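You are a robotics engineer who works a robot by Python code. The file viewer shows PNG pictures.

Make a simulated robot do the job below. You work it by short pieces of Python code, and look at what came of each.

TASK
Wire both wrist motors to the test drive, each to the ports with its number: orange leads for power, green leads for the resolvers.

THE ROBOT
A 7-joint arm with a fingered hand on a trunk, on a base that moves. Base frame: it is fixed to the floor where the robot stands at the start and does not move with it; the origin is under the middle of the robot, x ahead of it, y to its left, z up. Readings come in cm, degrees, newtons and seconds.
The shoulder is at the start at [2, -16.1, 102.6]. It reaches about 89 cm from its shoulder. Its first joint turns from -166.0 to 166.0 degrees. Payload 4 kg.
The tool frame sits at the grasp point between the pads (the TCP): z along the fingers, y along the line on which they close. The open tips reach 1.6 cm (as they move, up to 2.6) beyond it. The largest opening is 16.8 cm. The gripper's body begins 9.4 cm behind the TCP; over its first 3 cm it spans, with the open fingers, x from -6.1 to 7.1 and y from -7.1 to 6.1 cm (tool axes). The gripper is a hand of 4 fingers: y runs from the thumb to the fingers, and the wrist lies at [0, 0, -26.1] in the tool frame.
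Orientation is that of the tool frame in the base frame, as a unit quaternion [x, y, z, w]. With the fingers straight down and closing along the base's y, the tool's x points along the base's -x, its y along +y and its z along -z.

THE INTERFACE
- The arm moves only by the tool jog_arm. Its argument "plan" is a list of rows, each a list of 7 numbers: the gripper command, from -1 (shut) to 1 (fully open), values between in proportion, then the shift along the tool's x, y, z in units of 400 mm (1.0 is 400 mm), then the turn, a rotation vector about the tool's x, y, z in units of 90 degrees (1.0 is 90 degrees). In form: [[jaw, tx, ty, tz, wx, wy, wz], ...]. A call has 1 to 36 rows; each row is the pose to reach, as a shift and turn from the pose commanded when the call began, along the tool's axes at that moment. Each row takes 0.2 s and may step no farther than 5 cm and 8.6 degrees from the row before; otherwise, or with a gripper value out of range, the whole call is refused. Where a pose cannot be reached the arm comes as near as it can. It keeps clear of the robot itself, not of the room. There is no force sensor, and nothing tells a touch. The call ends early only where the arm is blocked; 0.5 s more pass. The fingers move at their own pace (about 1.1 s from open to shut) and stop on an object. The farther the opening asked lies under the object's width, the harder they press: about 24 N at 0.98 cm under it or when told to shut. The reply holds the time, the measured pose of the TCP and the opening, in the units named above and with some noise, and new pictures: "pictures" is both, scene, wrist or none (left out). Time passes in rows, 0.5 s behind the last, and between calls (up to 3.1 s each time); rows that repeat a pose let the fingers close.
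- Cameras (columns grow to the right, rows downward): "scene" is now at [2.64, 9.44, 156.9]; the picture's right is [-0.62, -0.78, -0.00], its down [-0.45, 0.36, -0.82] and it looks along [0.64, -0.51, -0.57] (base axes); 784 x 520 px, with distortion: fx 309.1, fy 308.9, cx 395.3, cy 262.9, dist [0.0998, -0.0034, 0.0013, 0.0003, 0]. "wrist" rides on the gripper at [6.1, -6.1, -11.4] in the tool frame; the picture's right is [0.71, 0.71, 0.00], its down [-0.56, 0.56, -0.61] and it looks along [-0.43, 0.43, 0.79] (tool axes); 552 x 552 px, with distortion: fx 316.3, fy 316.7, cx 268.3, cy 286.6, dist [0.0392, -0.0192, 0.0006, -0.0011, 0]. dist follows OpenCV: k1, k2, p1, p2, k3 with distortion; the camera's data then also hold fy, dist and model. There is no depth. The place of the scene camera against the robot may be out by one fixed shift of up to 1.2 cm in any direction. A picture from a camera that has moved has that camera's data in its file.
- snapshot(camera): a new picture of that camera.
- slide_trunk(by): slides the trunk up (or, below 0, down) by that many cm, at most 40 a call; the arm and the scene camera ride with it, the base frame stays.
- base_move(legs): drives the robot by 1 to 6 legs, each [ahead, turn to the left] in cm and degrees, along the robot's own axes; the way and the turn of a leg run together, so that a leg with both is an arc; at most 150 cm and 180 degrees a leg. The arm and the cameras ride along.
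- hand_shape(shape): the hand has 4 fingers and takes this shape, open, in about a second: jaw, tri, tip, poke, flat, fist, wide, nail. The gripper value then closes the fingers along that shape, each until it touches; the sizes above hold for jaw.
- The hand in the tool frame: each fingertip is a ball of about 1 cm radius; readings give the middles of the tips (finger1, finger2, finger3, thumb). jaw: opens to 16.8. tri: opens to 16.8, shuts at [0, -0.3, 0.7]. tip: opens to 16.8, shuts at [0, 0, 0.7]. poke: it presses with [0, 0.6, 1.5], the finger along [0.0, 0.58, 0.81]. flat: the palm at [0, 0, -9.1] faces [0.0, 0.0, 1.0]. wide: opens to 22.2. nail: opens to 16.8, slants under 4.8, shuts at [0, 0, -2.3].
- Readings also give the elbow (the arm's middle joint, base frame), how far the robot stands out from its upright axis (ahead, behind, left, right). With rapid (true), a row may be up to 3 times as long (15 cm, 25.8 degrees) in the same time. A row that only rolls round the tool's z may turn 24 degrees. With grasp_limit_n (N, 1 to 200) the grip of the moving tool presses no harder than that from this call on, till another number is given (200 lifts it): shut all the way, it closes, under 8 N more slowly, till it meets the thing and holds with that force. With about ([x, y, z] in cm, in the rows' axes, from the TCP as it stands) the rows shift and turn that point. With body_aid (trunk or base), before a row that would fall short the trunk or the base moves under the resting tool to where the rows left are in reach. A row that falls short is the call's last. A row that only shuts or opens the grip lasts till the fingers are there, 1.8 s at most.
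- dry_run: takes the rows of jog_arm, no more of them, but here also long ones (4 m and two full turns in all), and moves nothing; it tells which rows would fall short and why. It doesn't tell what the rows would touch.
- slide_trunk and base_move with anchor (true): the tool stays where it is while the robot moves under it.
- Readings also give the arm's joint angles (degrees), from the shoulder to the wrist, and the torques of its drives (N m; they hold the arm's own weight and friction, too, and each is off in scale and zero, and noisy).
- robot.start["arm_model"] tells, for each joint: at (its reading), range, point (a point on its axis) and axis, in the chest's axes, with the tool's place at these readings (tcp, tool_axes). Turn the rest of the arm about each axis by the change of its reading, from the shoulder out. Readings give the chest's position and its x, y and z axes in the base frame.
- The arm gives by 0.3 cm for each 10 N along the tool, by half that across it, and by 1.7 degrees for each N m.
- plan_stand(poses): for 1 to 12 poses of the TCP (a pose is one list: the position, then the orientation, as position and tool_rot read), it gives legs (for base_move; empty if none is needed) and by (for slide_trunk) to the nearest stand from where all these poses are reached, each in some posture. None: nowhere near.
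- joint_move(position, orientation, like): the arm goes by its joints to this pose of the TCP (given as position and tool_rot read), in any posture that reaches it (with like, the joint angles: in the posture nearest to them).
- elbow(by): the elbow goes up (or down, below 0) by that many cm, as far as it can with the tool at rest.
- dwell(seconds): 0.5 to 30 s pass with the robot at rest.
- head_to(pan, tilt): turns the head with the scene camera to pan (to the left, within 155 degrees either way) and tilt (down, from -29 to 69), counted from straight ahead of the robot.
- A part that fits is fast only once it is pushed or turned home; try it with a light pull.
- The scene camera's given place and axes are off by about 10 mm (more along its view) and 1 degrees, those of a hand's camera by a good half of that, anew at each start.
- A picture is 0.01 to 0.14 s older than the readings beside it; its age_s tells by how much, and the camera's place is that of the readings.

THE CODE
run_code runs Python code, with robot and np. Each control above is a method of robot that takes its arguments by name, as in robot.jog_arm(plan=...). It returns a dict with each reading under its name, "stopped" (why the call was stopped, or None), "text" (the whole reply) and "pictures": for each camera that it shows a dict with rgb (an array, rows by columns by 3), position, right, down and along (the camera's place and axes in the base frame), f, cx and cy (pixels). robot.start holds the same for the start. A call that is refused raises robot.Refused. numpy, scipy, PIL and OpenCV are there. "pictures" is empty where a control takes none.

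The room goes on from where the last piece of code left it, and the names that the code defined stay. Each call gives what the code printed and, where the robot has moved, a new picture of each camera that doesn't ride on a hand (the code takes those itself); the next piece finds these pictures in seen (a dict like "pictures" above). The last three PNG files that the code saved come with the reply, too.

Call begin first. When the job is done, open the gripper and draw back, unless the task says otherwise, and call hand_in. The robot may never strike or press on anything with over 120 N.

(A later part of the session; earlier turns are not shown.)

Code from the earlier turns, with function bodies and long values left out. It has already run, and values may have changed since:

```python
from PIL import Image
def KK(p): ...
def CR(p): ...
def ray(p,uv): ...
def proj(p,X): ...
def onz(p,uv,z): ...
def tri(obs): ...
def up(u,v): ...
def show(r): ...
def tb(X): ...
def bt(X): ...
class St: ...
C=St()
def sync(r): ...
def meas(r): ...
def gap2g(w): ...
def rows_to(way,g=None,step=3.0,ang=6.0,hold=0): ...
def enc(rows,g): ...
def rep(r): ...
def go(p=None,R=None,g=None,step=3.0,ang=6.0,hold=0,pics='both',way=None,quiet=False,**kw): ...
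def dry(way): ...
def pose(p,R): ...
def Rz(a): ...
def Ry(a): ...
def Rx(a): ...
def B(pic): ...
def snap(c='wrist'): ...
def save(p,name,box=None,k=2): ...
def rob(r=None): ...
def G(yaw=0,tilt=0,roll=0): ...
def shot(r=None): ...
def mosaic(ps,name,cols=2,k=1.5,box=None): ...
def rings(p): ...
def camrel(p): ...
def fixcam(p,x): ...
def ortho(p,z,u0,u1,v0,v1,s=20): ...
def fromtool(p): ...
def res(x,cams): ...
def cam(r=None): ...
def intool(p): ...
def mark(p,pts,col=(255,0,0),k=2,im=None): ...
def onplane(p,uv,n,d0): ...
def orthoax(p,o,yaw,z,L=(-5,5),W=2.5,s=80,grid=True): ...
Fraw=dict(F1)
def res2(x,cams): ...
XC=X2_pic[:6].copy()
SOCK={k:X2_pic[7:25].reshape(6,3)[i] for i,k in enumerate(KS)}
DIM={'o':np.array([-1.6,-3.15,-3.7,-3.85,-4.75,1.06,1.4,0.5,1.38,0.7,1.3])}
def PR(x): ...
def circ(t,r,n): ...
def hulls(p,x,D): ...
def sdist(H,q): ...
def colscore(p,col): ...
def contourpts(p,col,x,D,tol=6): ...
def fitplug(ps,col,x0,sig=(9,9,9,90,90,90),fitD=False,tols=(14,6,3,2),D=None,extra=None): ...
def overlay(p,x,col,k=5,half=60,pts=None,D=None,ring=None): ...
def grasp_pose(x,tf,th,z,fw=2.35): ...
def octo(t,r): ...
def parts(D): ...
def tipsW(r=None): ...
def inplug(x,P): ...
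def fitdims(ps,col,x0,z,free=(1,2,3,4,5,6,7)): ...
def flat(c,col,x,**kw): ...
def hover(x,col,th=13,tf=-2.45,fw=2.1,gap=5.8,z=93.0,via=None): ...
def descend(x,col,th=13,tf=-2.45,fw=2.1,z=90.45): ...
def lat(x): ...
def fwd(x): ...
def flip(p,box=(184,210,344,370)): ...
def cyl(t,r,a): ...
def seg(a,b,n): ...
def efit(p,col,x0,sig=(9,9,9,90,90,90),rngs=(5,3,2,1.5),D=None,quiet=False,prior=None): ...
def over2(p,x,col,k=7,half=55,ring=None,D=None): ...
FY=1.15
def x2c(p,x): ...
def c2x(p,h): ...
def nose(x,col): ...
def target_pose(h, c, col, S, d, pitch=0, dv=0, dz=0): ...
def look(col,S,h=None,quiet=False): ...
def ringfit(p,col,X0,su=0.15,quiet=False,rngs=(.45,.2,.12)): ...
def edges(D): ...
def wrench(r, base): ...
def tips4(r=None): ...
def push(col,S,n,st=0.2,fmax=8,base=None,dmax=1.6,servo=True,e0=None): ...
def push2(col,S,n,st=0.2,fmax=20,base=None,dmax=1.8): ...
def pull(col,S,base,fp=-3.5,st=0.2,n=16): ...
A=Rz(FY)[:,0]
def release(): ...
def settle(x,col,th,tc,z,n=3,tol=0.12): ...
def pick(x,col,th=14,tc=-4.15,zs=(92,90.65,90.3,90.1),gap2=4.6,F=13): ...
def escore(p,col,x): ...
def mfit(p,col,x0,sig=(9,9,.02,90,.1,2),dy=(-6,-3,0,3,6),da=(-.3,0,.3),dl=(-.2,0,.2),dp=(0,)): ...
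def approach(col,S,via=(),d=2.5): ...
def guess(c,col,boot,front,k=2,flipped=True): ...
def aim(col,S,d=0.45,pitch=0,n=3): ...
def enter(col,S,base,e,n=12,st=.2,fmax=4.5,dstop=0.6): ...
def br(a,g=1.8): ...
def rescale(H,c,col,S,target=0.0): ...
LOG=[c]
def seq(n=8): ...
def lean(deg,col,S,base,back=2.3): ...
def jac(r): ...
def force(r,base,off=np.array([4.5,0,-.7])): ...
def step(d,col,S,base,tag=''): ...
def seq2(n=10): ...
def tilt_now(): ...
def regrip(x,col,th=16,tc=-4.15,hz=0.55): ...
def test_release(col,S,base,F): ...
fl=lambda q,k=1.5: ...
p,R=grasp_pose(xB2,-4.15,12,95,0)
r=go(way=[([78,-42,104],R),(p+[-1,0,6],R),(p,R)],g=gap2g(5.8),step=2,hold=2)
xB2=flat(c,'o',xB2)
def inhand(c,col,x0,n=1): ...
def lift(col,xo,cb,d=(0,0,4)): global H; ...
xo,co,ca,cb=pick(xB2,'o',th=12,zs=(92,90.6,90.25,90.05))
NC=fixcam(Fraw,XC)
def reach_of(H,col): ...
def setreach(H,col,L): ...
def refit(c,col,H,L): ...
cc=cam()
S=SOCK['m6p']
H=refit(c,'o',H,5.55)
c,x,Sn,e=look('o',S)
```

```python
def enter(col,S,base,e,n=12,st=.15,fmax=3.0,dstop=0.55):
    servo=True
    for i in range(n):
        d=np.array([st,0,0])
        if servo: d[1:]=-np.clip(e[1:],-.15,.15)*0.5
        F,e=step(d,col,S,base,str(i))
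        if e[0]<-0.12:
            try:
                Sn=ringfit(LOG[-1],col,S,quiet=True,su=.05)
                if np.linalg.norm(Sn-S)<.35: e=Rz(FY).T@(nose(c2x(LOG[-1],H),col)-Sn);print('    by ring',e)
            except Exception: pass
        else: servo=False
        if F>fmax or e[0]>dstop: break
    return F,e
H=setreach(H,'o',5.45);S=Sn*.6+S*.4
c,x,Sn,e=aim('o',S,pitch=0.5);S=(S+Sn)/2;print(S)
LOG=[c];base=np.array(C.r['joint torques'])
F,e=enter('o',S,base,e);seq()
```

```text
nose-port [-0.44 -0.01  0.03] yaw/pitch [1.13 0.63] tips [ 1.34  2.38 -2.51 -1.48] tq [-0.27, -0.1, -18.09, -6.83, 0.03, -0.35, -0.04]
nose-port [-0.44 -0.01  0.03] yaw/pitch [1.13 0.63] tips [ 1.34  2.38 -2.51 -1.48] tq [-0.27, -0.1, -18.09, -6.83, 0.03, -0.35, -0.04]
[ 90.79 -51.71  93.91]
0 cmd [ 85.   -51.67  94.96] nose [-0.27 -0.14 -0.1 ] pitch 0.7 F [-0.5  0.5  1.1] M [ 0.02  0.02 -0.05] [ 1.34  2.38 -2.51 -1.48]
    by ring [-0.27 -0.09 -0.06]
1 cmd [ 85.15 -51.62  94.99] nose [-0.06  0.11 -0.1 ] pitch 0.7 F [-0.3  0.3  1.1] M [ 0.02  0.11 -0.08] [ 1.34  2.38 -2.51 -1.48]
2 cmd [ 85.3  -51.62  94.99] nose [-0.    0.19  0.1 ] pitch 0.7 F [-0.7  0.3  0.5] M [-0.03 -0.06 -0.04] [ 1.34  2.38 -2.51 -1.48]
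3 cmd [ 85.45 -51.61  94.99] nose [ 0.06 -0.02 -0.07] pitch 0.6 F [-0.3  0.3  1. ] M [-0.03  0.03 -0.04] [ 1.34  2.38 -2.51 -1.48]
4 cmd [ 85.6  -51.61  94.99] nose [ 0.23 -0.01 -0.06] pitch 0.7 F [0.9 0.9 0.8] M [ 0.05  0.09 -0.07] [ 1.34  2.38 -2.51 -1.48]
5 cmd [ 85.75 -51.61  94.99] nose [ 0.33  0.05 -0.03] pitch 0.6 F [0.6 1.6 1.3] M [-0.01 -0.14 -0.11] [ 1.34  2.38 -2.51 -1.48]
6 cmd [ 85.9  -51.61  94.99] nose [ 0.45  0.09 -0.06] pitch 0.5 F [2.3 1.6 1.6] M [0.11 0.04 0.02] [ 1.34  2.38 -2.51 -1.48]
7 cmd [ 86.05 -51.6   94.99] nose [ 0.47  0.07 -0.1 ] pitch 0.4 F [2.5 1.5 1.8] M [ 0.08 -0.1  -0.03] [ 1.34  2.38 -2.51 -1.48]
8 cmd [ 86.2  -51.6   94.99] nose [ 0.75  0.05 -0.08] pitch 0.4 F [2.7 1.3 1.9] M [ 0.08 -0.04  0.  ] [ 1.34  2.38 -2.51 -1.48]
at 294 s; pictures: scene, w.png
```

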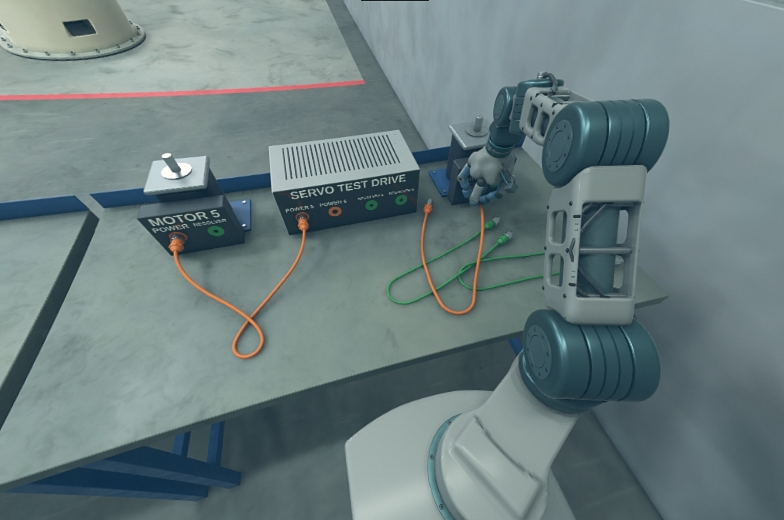

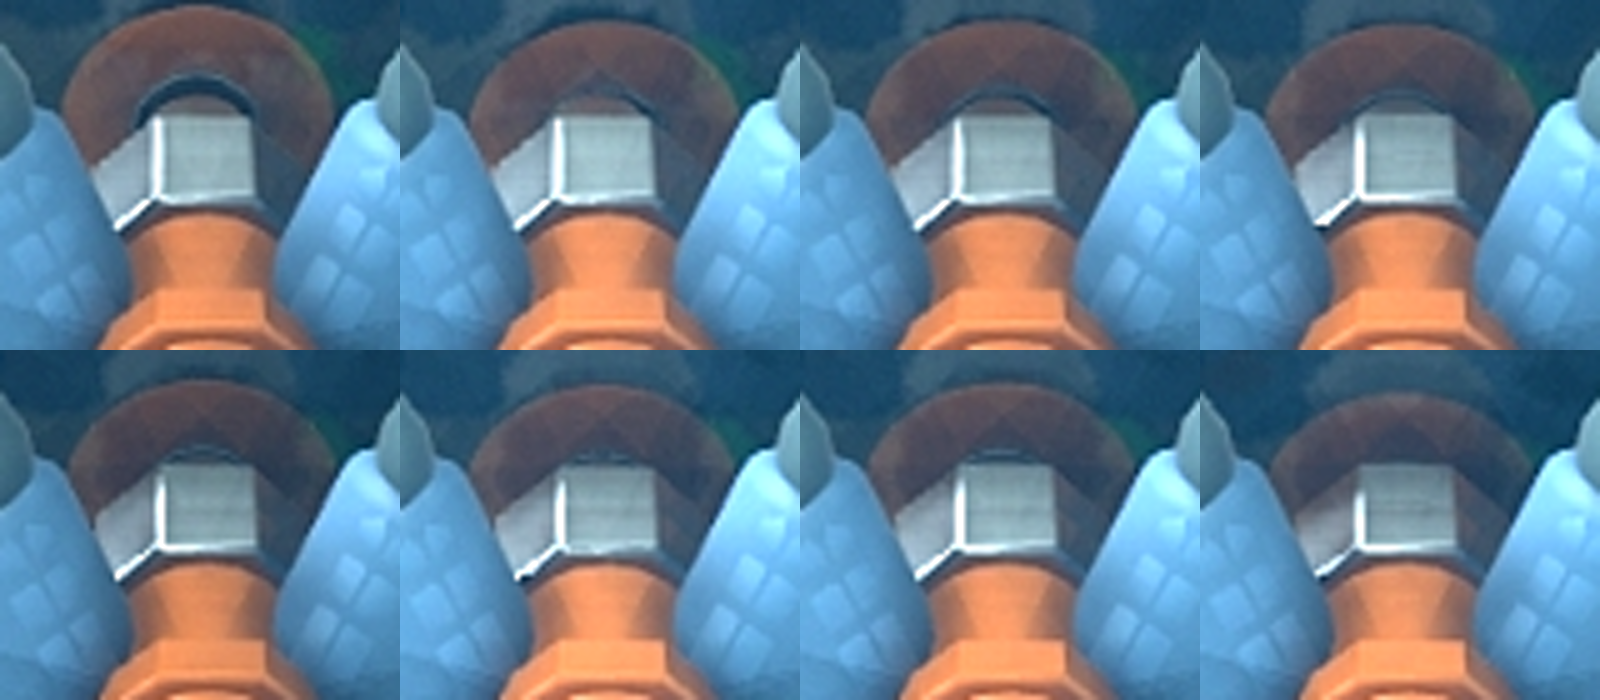

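```python
def home(col,S,base,fmax=20,n=12):
    for i in range(n):
        F,e=step([.2,0,0],col,S,base)
        if F>fmax: break
    return F,e
def loosen(col,S,base,F,gap=5.0):
    F,e=step([-max(F-2,0)/16,0,0],col,S,base)
    x0=c2x(LOG[-1],H)
    r=go(C.p-A*0.2,g=gap2g(gap),hold=3,quiet=True);c=cam();LOG.append(c)
    return mfit(c,col,x0,sig=(9,9,.1,5,3,4),dy=(-2,0,2),da=(-.2,0,.2),dl=(-.1,0,.1))
print(tilt_now())
step([0,-.06,-.05],'o',S,base)
F,e=home('o',S,base,fmax=11)
xs_=loosen('o',S,base,F);im1=over2(LOG[-1],xs_,'o',ring=S,half=60)
H=regrip(xs_,'o')
F,e=home('o',S,base)
seq2();Image.fromarray(im1).save('w1.png')
```

```text
9.964194290065809
 cmd [ 86.2  -51.66  94.94] nose [0.77 0.01 0.02] pitch 0.5 F [3.  0.1 1.8] M [ 0.07  0.04 -0.01] [ 1.34  2.38 -2.51 -1.48]
 cmd [ 86.4  -51.66  94.94] nose [ 0.81 -0.01 -0.01] pitch 0.4 F [4.1 0.3 2.2] M [ 0.07  0.   -0.06] [ 1.34  2.38 -2.51 -1.48]
 cmd [ 86.6  -51.65  94.94] nose [ 0.82 -0.01 -0.13] pitch 0.3 F [6.8 0.5 2.1] M [ 0.05  0.11 -0.09] [ 1.34  2.38 -2.42 -1.48]
 cmd [ 86.8  -51.65  94.94] nose [ 0.92 -0.   -0.1 ] pitch 0.1 F [9.4 0.6 2.1] M [ 0.03  0.09 -0.06] [ 1.42  2.38 -2.42 -1.48]
 cmd [ 87.   -51.64  94.94] nose [ 0.94 -0.01 -0.31] pitch -0.0 F [11.   1.4  2.2] M [ 0.04 -0.03 -0.1 ] [ 1.42  2.38 -2.42 -1.48]
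 cmd [ 86.44 -51.65  94.94] nose [ 1.05  0.04 -0.12] pitch 0.5 F [1.2 0.5 1.9] M [ 0.04 -0.15  0.01] [ 1.42  2.38 -2.42 -1.48]
mfit [ 90.33 -51.64  94.02   0.66   0.88   1.25] score [2325, 2325, 2325, 2325, 2324, 2324]
mfit [ 90.19 -51.71  94.02   0.66   0.8    1.06] score [2256, 2255, 2254, 2254, 2203, 2258]
[-4.01  0.09  0.57] [ 0.44  0.26 -0.91]
mfit [ 90.21 -51.76  94.02   0.73   0.45   0.73] score [2164, 2254, 2164, 2161, 2254, 2177]
[-4.21 -0.03  0.53] [-0.37  0.74 -0.04]
[ 1.67  2.7  -2.59 -1.32]
[[1.67, 0.02, 0.85], [-0.04, 2.62, 0.63], [-2.42, -0.01, 0.56], [-0.03, -1.22, 0.69]] [ 1.9   1.22  1.53  0.09  0.03 -0.01]
mfit [ 90.14 -51.68  94.05   1.03   0.54   0.39] score [2204, 2231, 2187, 2203, 2248, 1948]
 cmd [ 86.24 -51.78  94.66] nose [ 0.5  -0.01  0.09] pitch 0.4 F [3.7 1.  1.3] M [ 0.12 -0.02  0.02] [ 1.67  2.62 -2.42 -1.22]
 cmd [ 86.44 -51.77  94.66] nose [0.42 0.06 0.08] pitch 0.2 F [6.5 0.3 1.3] M [ 0.12 -0.04  0.03] [ 1.67  2.62 -2.42 -1.22]
 cmd [ 86.64 -51.77  94.66] nose [ 0.45 -0.09  0.09] pitch -0.0 F [9.3 0.4 2.1] M [0.15 0.07 0.06] [ 1.67  2.62 -2.42 -1.28]
 cmd [ 86.84 -51.77  94.66] nose [ 0.59 -0.07  0.01] pitch -0.2 F [11.1  0.9  2.8] M [ 0.08 -0.02 -0.03] [ 1.67  2.62 -2.42 -1.28]
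 cmd [ 87.04 -51.76  94.66] nose [1.02 0.   0.02] pitch -0.0 F [10.9  1.1  2. ] M [ 0.19  0.05 -0.02] [ 1.59  2.5  -2.42 -1.28]
 cmd [ 87.24 -51.76  94.66] nose [ 0.93 -0.11  0.13] pitch -0.1 F [12.6  1.   2.6] M [0.18 0.   0.01] [ 1.59  2.5  -2.42 -1.28]
 cmd [ 87.44 -51.75  94.66] nose [ 0.96 -0.11  0.11] pitch -0.2 F [15.8 -0.1  1.7] M [0.19 0.11 0.03] [ 1.59  2.5  -2.42 -1.28]
 cmd [ 87.64 -51.75  94.66] nose [ 1.05 -0.02  0.08] pitch -0.7 F [18.7 -0.2  1.9] M [0.19 0.01 0.02] [ 1.59  2.5  -2.42 -1.28]
 cmd [ 87.84 -51.75  94.66] nose [1.17 0.04 0.05] pitch -0.6 F [22.2 -1.2  1.6] M [0.21 0.05 0.04] [ 1.59  2.5  -2.27 -1.28]
at 310 s; pictures: scene, w.png, w1.png
```

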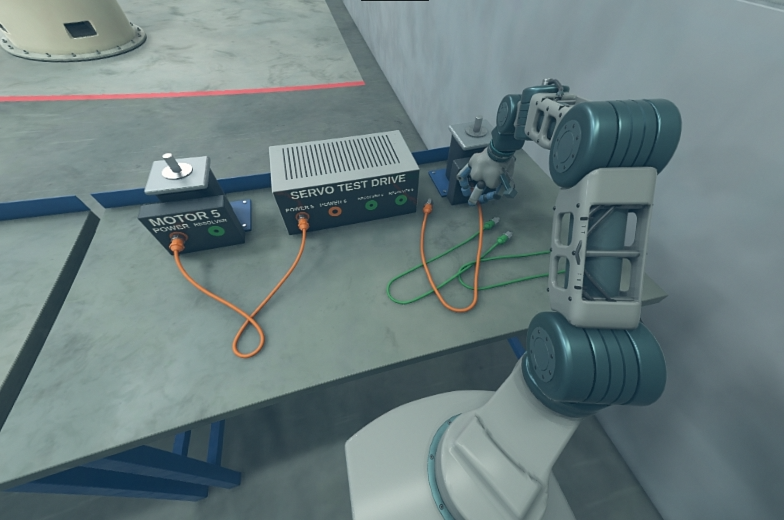

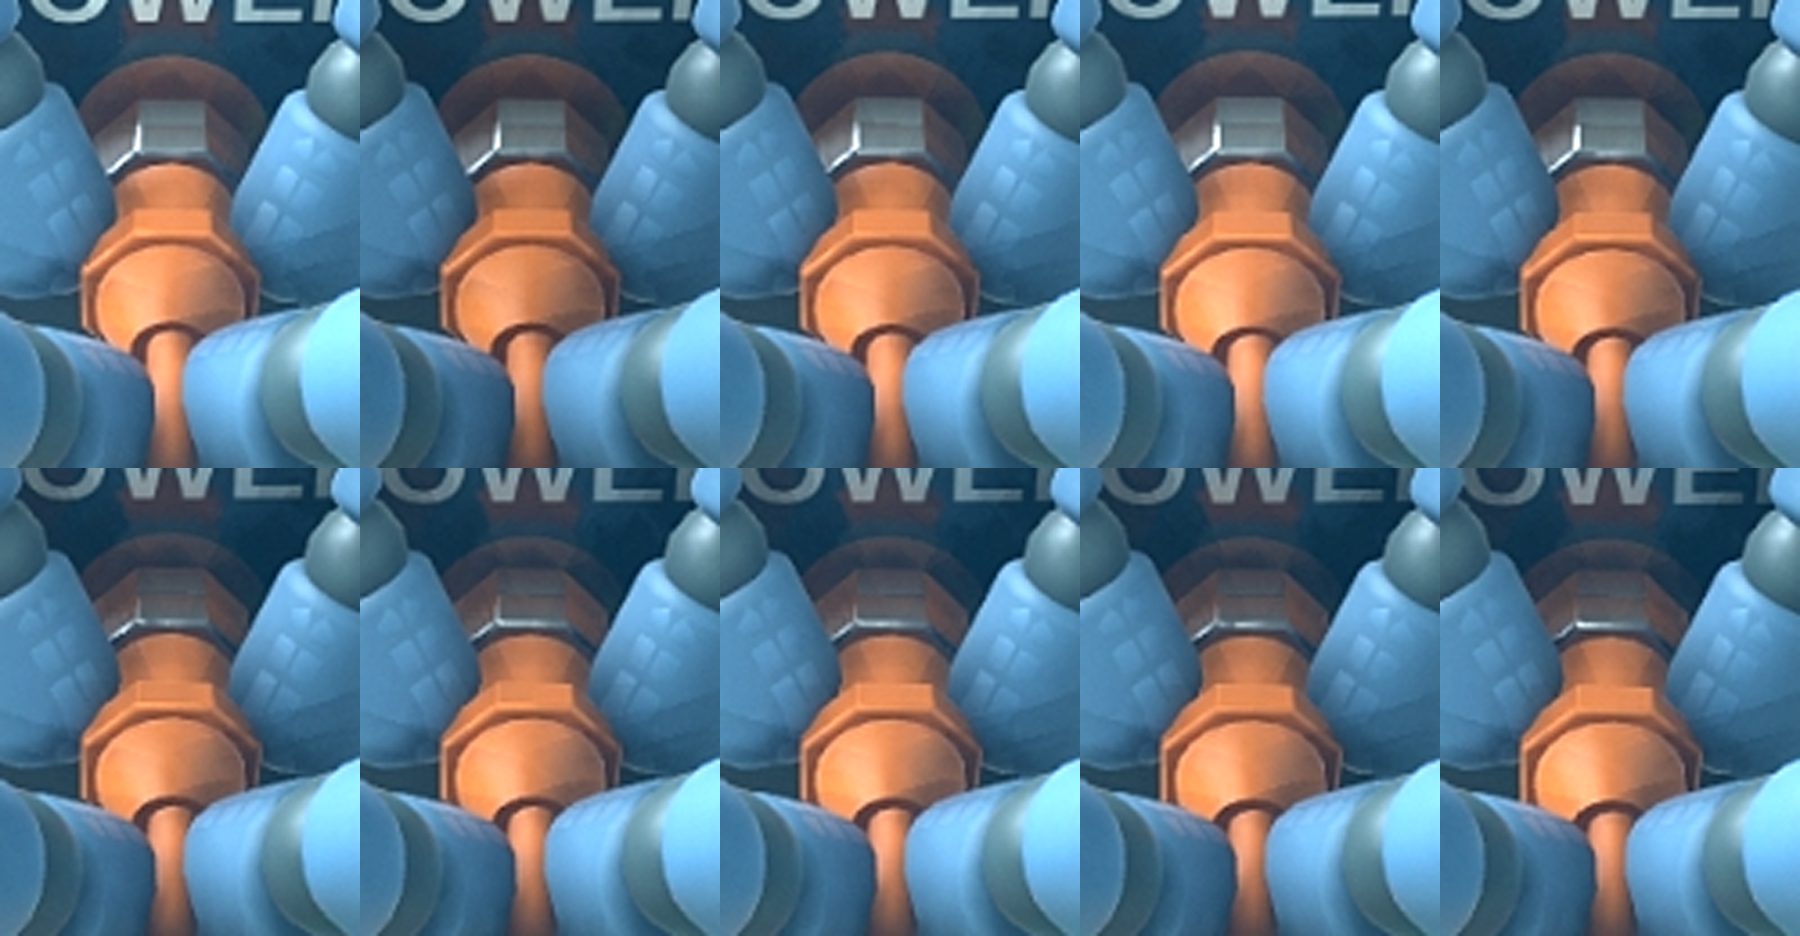

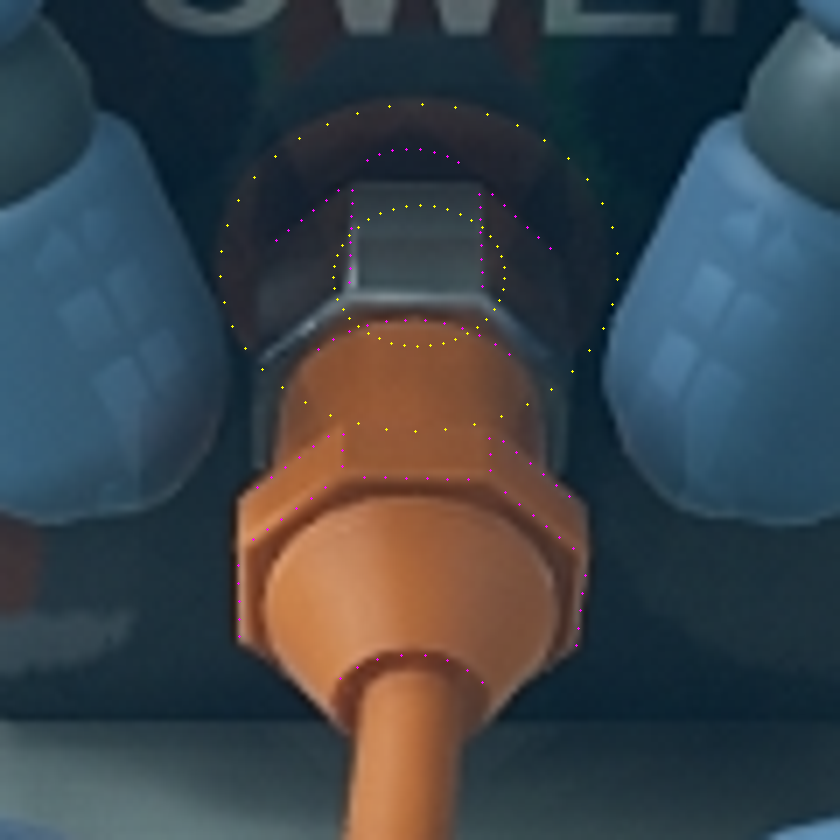

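```python
test_release('o',S,base,F)
r=go(way=[([80,-48,103],G(0,10)),([76,-35,101],G(-20,5))],hold=2);c=cam();save(c['rgb'][::-1,::-1].copy(),'w1.png')
```

```text
cmd [ 86.64 -51.77  94.66] nose [1.06 0.03 0.15] pitch 0.3 F [3.5 1.8 0.4] M [ 0.16 -0.13 -0.06] [ 1.59  2.5  -2.33 -1.28]
 cmd [ 86.44 -51.77  94.66] nose [1.04 0.01 0.13] pitch 0.6 F [-0.4  1.1 -1.1] M [ 0.16 -0.05  0.02] [ 1.59  2.58 -2.33 -1.28]
 cmd [ 86.24 -51.78  94.66] nose [0.9  0.   0.14] pitch 0.6 F [-3.3  1.4 -0.9] M [ 0.05 -0.1  -0.  ] [ 1.59  2.58 -2.33 -1.21]
 cmd [ 86.04 -51.78  94.66] nose [ 0.86 -0.01  0.16] pitch 0.8 F [-6.7  1.5 -0.9] M [ 0.02 -0.12 -0.02] [ 1.51  2.58 -2.33 -1.21]
 cmd [ 86.95 -51.76  94.66] nose [1.   0.05 0.11] pitch 0.1 F [ 7.8  0.8 -0. ] M [ 0.12  0.09 -0.04] [ 1.65  2.52 -2.33 -1.26]
 cmd [ 86.53 -51.77  94.66] nose [0.96 0.14 0.13] pitch 0.4 F [-0.3  1.2  1.6] M [ 0.08 -0.09  0.  ] [ 1.65  2.57 -2.33 -1.26]
held True
t 319 p [ 84.72 -51.78  99.55] err [-0.01  0.03 -0.11] aerr [0.29 0.13 0.08] gap 5.29 J [66, -51, 30, 81, -8, 54, -54] 
t 321 p [ 76.01 -35.06 100.87] err [ 0.01 -0.06 -0.13] aerr [ 0.13 -0.24  0.21] gap 5.27 J [56, -66, 13, 101, 5, 61, -20]
at 321 s; pictures: scene, w.png, w1.png
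```

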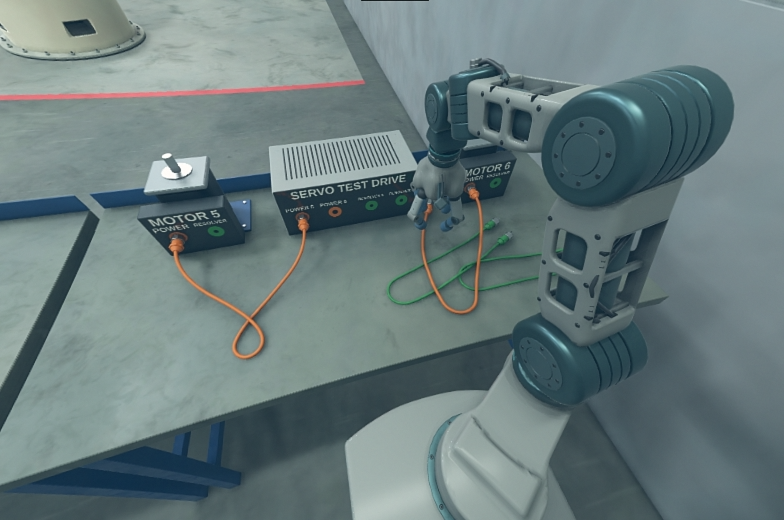

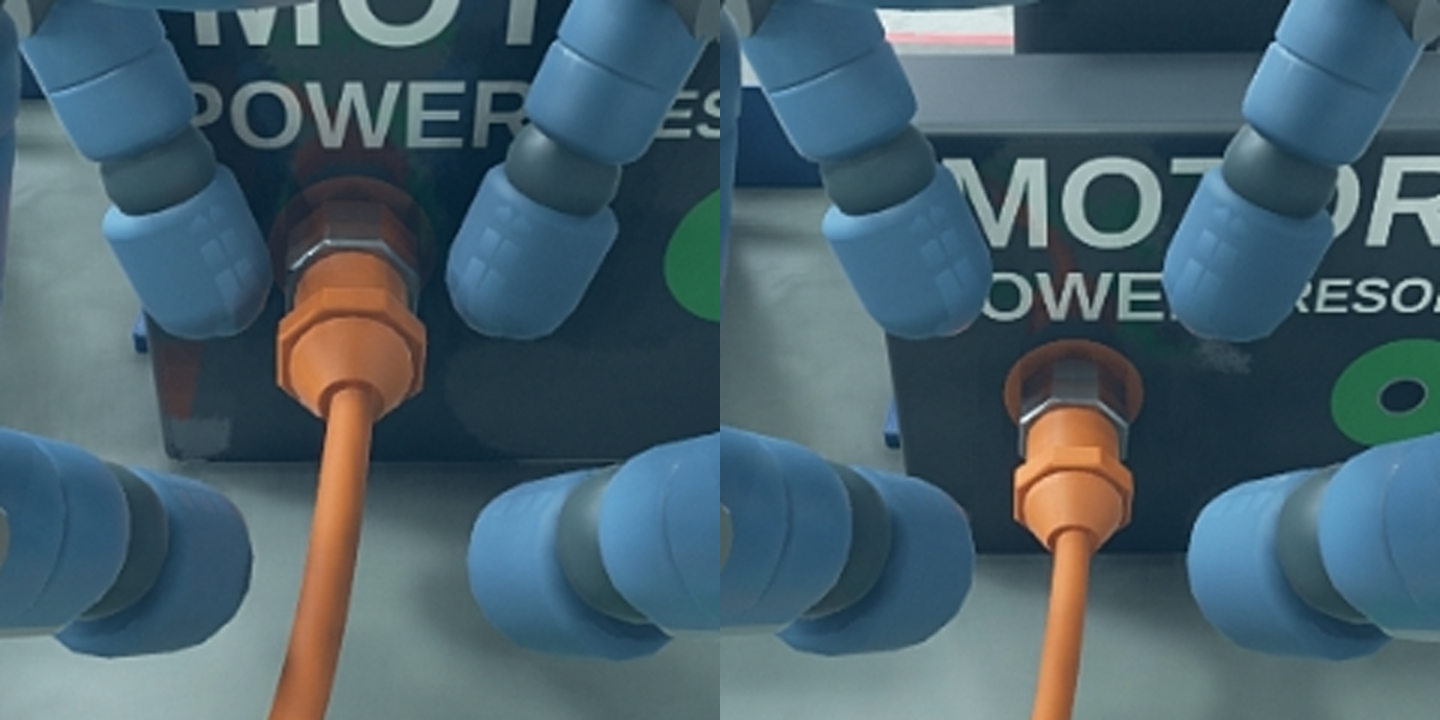

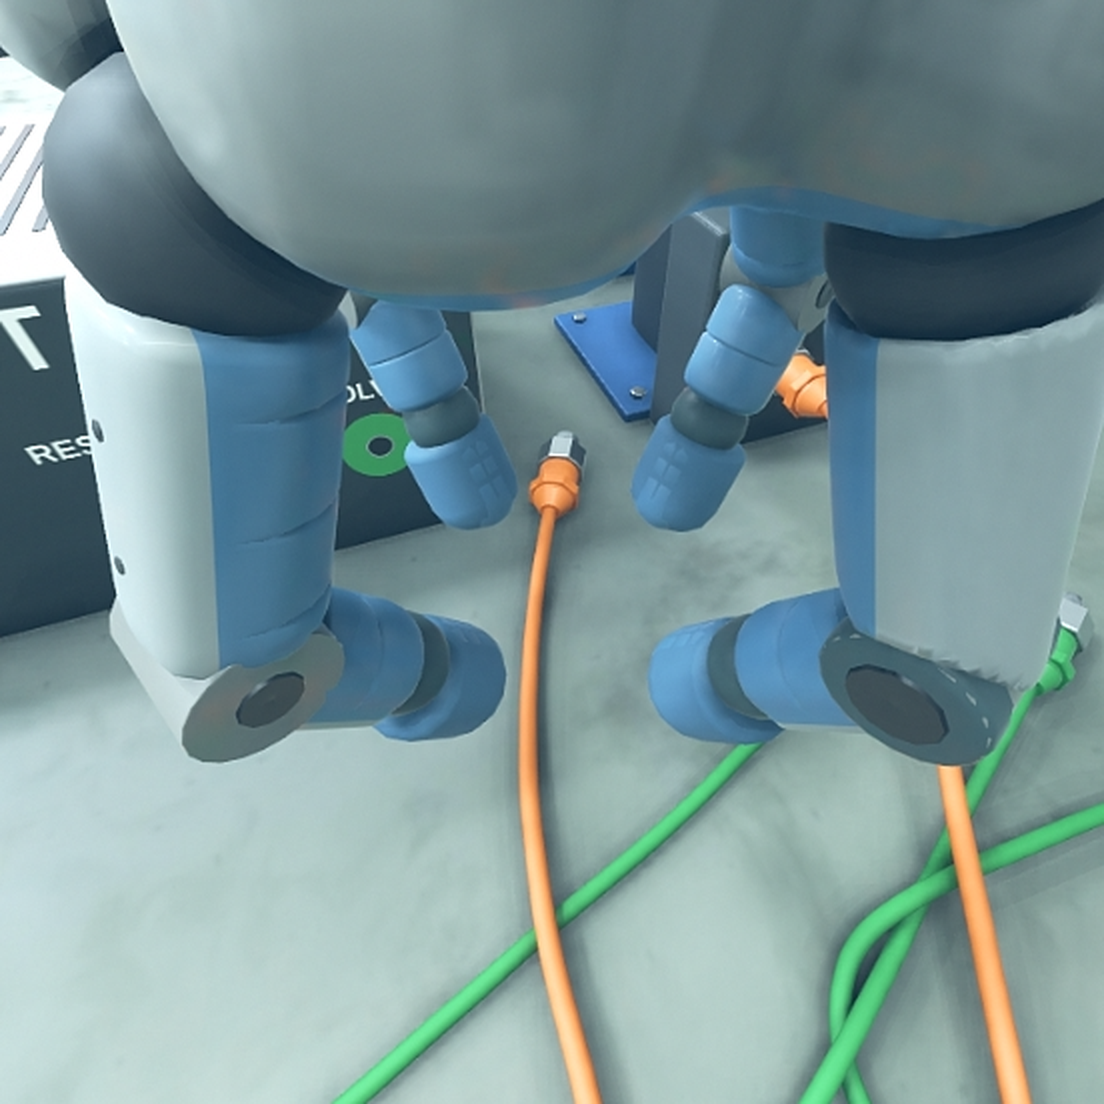

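```python
for q in [(548,512),(540,560),(531,630),(526,700),(527,780),(535,870),(548,935)]: print(onz(c,fl(q,2),88.6))
pc=onz(c,fl((532,622),2),88.7);d=onz(c,fl((540,560),2),88.9)-onz(c,fl((526,700),2),88.5);yw=np.degrees(np.arctan2(d[1],d[0]));print(pc,yw)
r=go(way=[([pc[0],pc[1],95],G(yw,3)),([pc[0],pc[1],91.5],G(yw,3))],g=gap2g(4),step=1.5,hold=2);c=cam()
save(c['rgb'][::-1,::-1].copy(),'w.png')
```

```text
[ 88.95 -38.49  88.6 ]
[ 85.97 -37.08  88.6 ]
[ 82.25 -35.44  88.6 ]
[ 79.11 -34.24  88.6 ]
[ 76.03 -33.32  88.6 ]
[ 73.09 -32.69  88.6 ]
[ 71.2  -32.51  88.6 ]
[ 82.58 -35.6   88.7 ] -22.785418534978593
t 324 p [ 82.62 -35.7   91.4 ] err [ 0.04 -0.11 -0.1 ] aerr [ 0.1  -0.28 -0.02] gap 3.88 J [53, -59, 34, 89, 2, 54, -18]
at 324 s; pictures: scene, w.png
```

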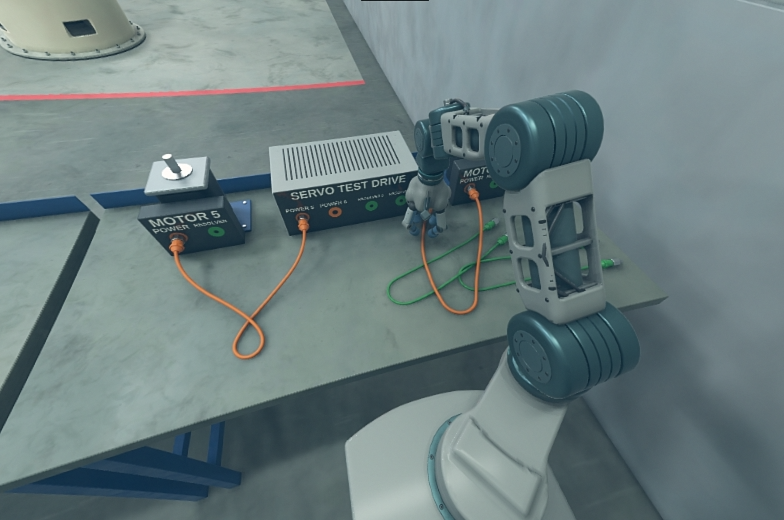

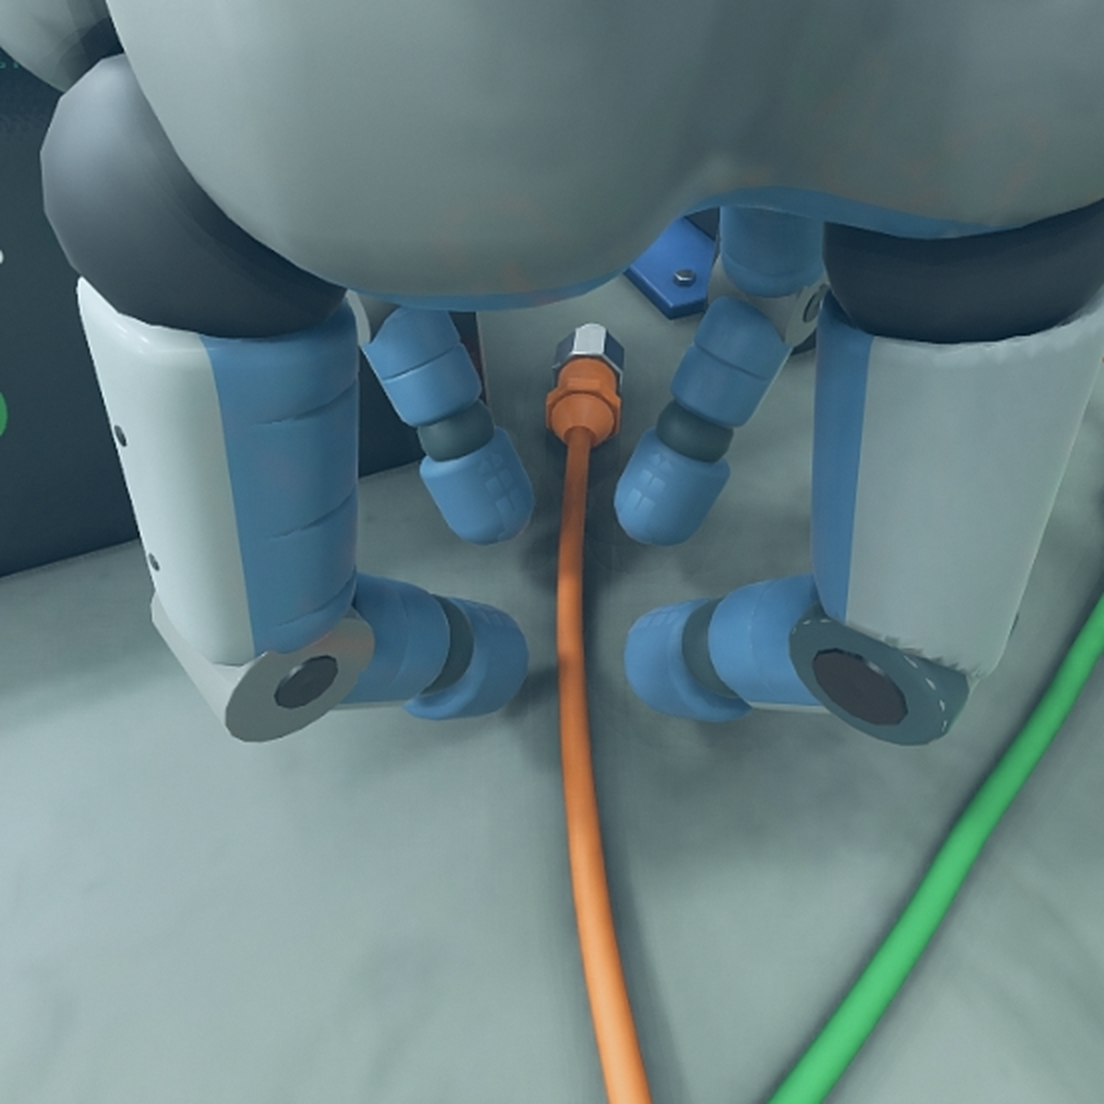

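```python
r=go([C.p[0],C.p[1]+.15,89.9],step=.6,hold=1,pics='none');print(r['joint torques'])
r=go(g=-1,hold=5,grasp_limit_n=8);c1=cam();print(tips4())
r=go(way=[([75,-32.5,90.2],G(-15,3)),([72.5,-26.5,90.3],G(20,3))],step=1.2,ang=4,hold=1);c2=cam();print(tips4())
mosaic([c1['rgb'][::-1,::-1].copy(),c2['rgb'][::-1,::-1].copy()],'w.png',k=1.5)
```

```text
t 324 p [ 82.6  -35.58  89.83] err [ 0.03 -0.14 -0.07] aerr [ 0.1  -0.28 -0.02] gap 3.97 J [53, -59, 36, 90, 2, 52, -18] 
[-0.77, 0.11, -15.81, -5.4, -0.07, -0.06, 0.04]
t 326 p [ 82.39 -35.41  90.09] err [-0.18  0.04  0.19] aerr [ 0.09 -0.02  0.14] gap 0.0 J [53, -59, 36, 90, 2, 52, -17] 
[ 1.33  1.13 -1.29 -1.31]
t 330 p [ 72.5  -26.5   90.23] err [-0.   -0.   -0.07] aerr [ 0.15 -0.02  0.02] gap 0.0 J [59, -80, 24, 109, 0, 44, -44] 
[ 1.16  1.09 -1.08 -1.2 ]
at 330 s; pictures: scene, w.png
```

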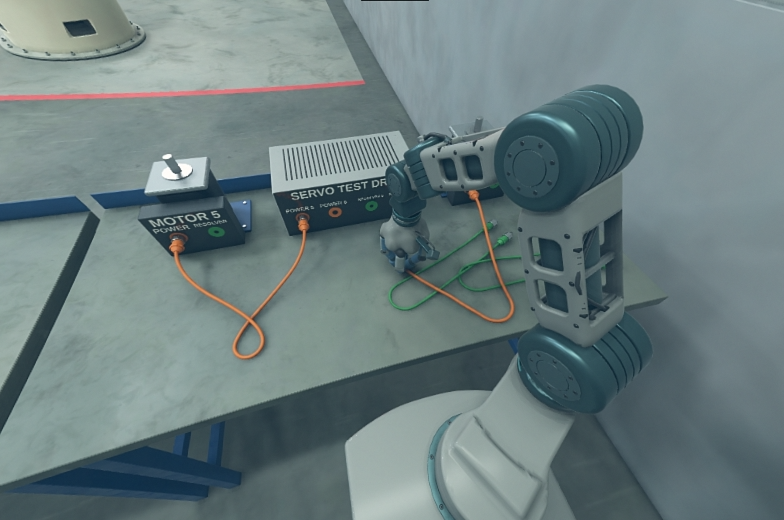

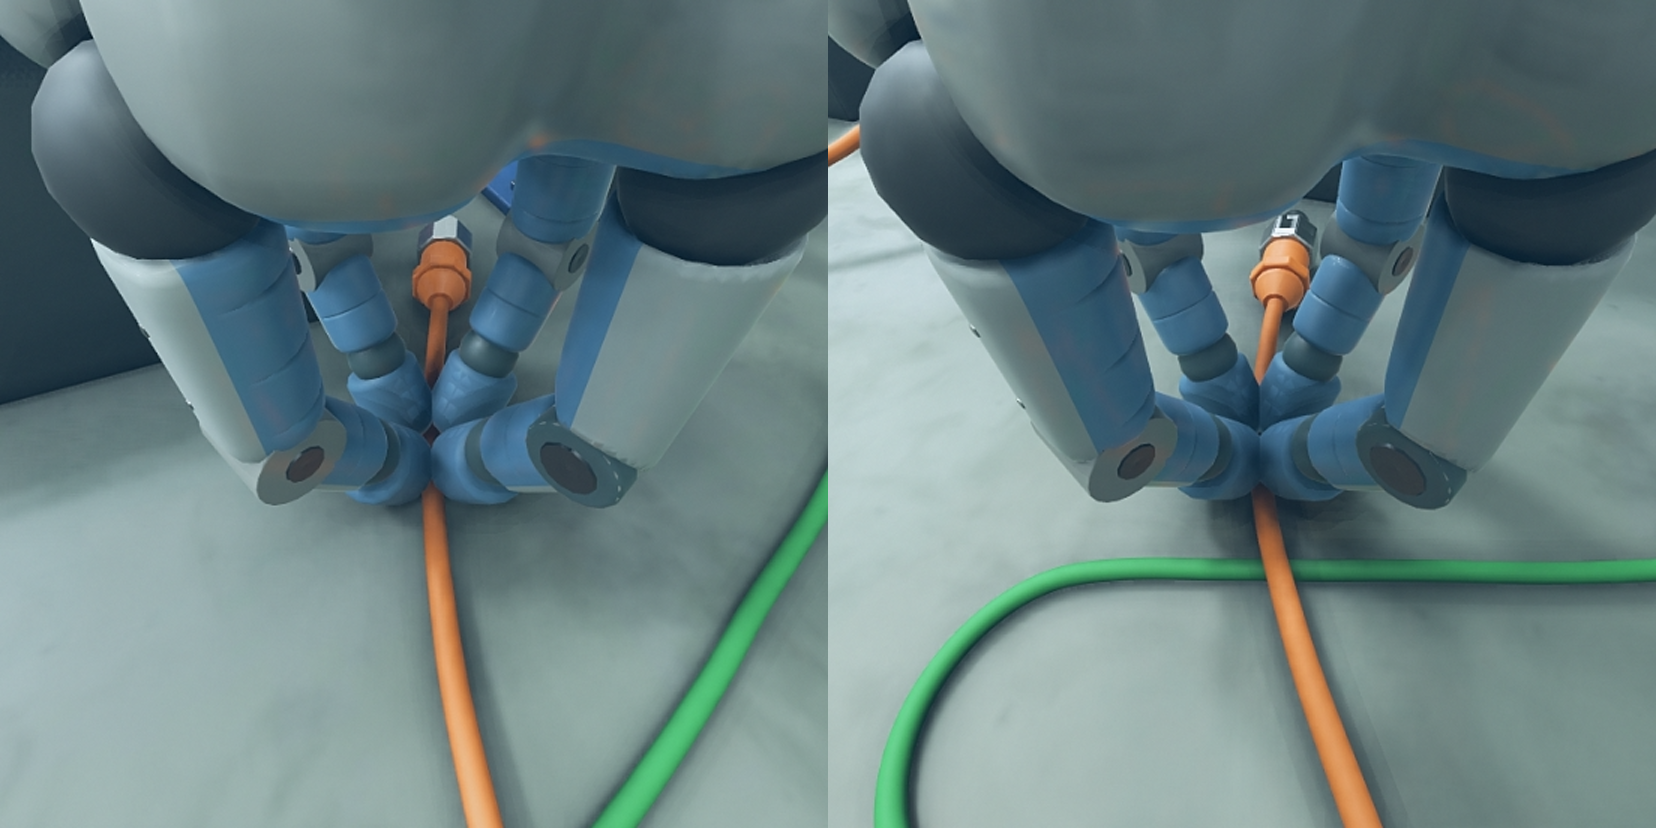

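```python
r=go(g=gap2g(5.8),hold=3,pics='none');r=go(C.p+[0,0,4],step=1.2,pics='none')
r=go([77,-24.5,96],G(15,12),hold=2);c=cam();save(c['rgb'][::-1,::-1].copy(),'w.png')
```

```text
t 332 p [ 72.5  -26.53  90.21] err [ 0.   -0.03 -0.09] aerr [ 0.15 -0.02  0.02] gap 5.66 J [59, -80, 24, 109, 0, 44, -44] 
t 333 p [ 72.45 -26.55  94.24] err [-0.05 -0.05 -0.06] aerr [ 0.14 -0.25  0.02] gap 5.69 J [58, -79, 18, 108, 0, 50, -44] 
t 334 p [ 77.01 -24.59  95.8 ] err [ 0.01 -0.09 -0.2 ] aerr [-0.06 -0.2   0.05] gap 5.69 J [56, -79, 18, 106, 2, 44, -39]
at 334 s; pictures: scene, w.png
```

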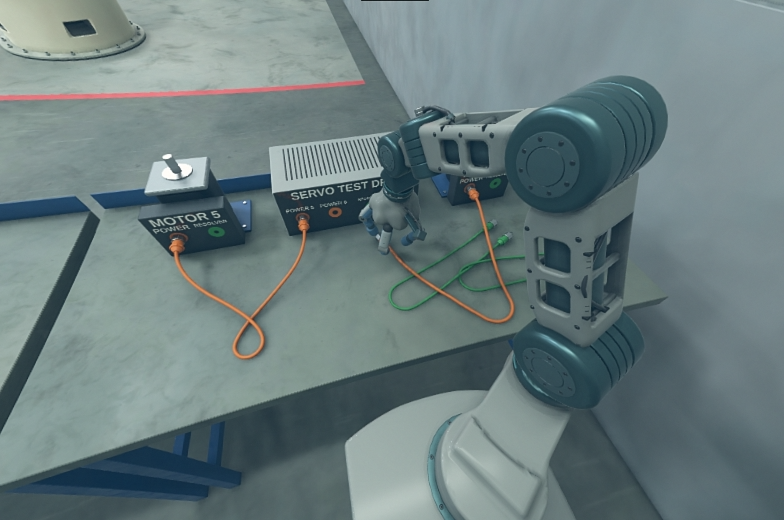

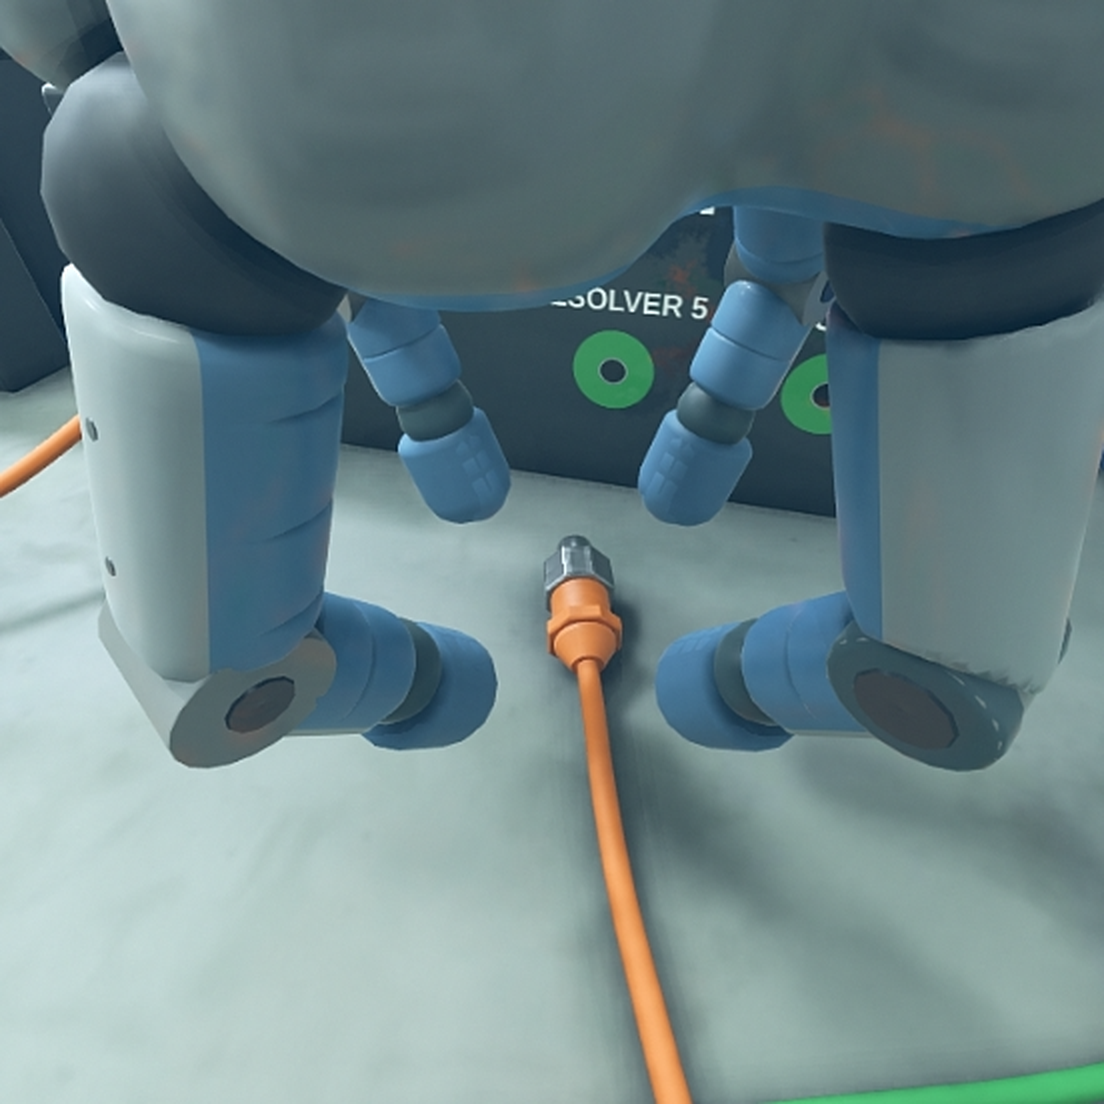

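```python
x1=flat(c,'o',guess(c,'o',(587,665),(575,552)))
xo,co,ca,cb=pick(x1,'o',th=12,zs=(92,90.6,90.25,90.05))
lift('o',xo,cb)
cc=cam();print(reach_of(H,'o'));H=refit(cc,'o',H,5.45)
S=SOCK['dp6'];c,x,Sn,e=approach('o',S);print(Sn)
H=refit(c,'o',H,5.45);c,x,Sn,e=look('o',S)
Image.fromarray(over2(c,x,'o',k=4,half=130,ring=Sn)).save('w1.png')
```

```text
len 5.46642264941922
fit [ 83.29 -23.    89.27  19.19   0.    -0.05] n [109] rms px 0.49 
fit [ 83.21 -23.13  89.26  18.65   0.     0.02] n [133] rms px 0.69 
  tcp in plug [-4.05  0.06  2.7 ] [-0.39, -0.62, -15.71, -5.81, 0.14, -0.31, 0.06]
fit [ 83.24 -22.94  89.26  19.29   0.01  -0.04] n [125] rms px 0.70 
  tcp in plug [-4.36 -0.15  1.22] [-0.55, 0.0, -15.24, -6.12, 0.04, -0.18, -0.02]
fit [ 83.28 -22.95  89.25  19.58   0.01  -0.06] n [125] rms px 0.87 
  tcp in plug [-3.99  0.17  1.25] [-0.61, -0.56, -15.78, -5.6, 0.14, -0.33, 0.05]
fit [ 83.31 -23.    89.25  19.3    0.01  -0.06] n [128] rms px 0.81 
  tcp in plug [-4.23 -0.11  1.19] [-0.11, -0.41, -15.89, -5.51, -0.08, -0.3, -0.02]
efit [ 83.2  -23.06  89.25  19.65  -0.    -1.89] 100 rms 0.33
[ 1.49  2.67 -2.64 -1.55] [-0.46, 0.07, -13.44, -5.23, 0.04, -0.38, 0.06]
t 342 p [ 79.19 -24.39  89.97] err [-0.14  0.04 -0.08] aerr [0.32 0.04 0.12] gap 1.56 J [55, -75, 28, 104, 0, 36, -44] 
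[[1.35, -0.02, 0.69], [-0.1, 2.4, 0.6], [-2.51, 0.03, 0.59], [0.06, -1.38, 0.69]]
mfit [ 83.1  -23.    89.25  21.9    0.04  -1.69] score [2691, 2690, 2690, 2217, 2212, 2700]
[[-4.91  1.14 -0.15]
 [-2.23  1.72  0.51]
 [-2.33 -1.66  0.51]
 [-5.03 -0.73 -0.17]]
t 343 p [ 79.28 -24.4   94.08] err [-0.05  0.03  0.03] aerr [0.32 0.04 0.12] gap 1.68 J [56, -76, 24, 101, 0, 43, -44] 
[[1.35, -0.02, 0.69], [-0.14, 2.56, 0.59], [-2.51, 0.03, 0.59], [0.06, -1.38, 0.69]]
mfit [ 83.18 -22.93  93.09  21.98   0.49  -1.47] score [2652, 2643, 2414, 2645, 2479, 2604]
5.532997613776928
in hand [ 83.09 -22.95  93.14  22.04   0.23  -1.35] dist 18.64866544650327
t 346 p [ 82.56 -12.72  94.78] err [ 0.12  0.09 -0.05] aerr [ 0.09 -0.17  0.29] gap 1.59 J [37, -72, 31, 89, 11, 50, -18] 
nose-port [-2.12  0.08 -0.06] yaw/pitch [1.47 0.18] tips [ 1.35  2.37 -2.51 -1.38] tq [-0.66, 0.0, -16.99, -6.95, 0.36, -0.23, 0.05]
[ 90.08 -12.62  93.92]
in hand [ 86.7  -12.66  93.91   1.3    1.14  -2.35] dist 18.629437811083225
nose-port [-2.11  0.02  0.01] yaw/pitch [1.3  1.14] tips [ 1.35  2.37 -2.51 -1.38] tq [-0.66, 0.0, -16.99, -6.95, 0.36, -0.23, 0.05]
at 346 s; pictures: scene, w.png, w1.png
```

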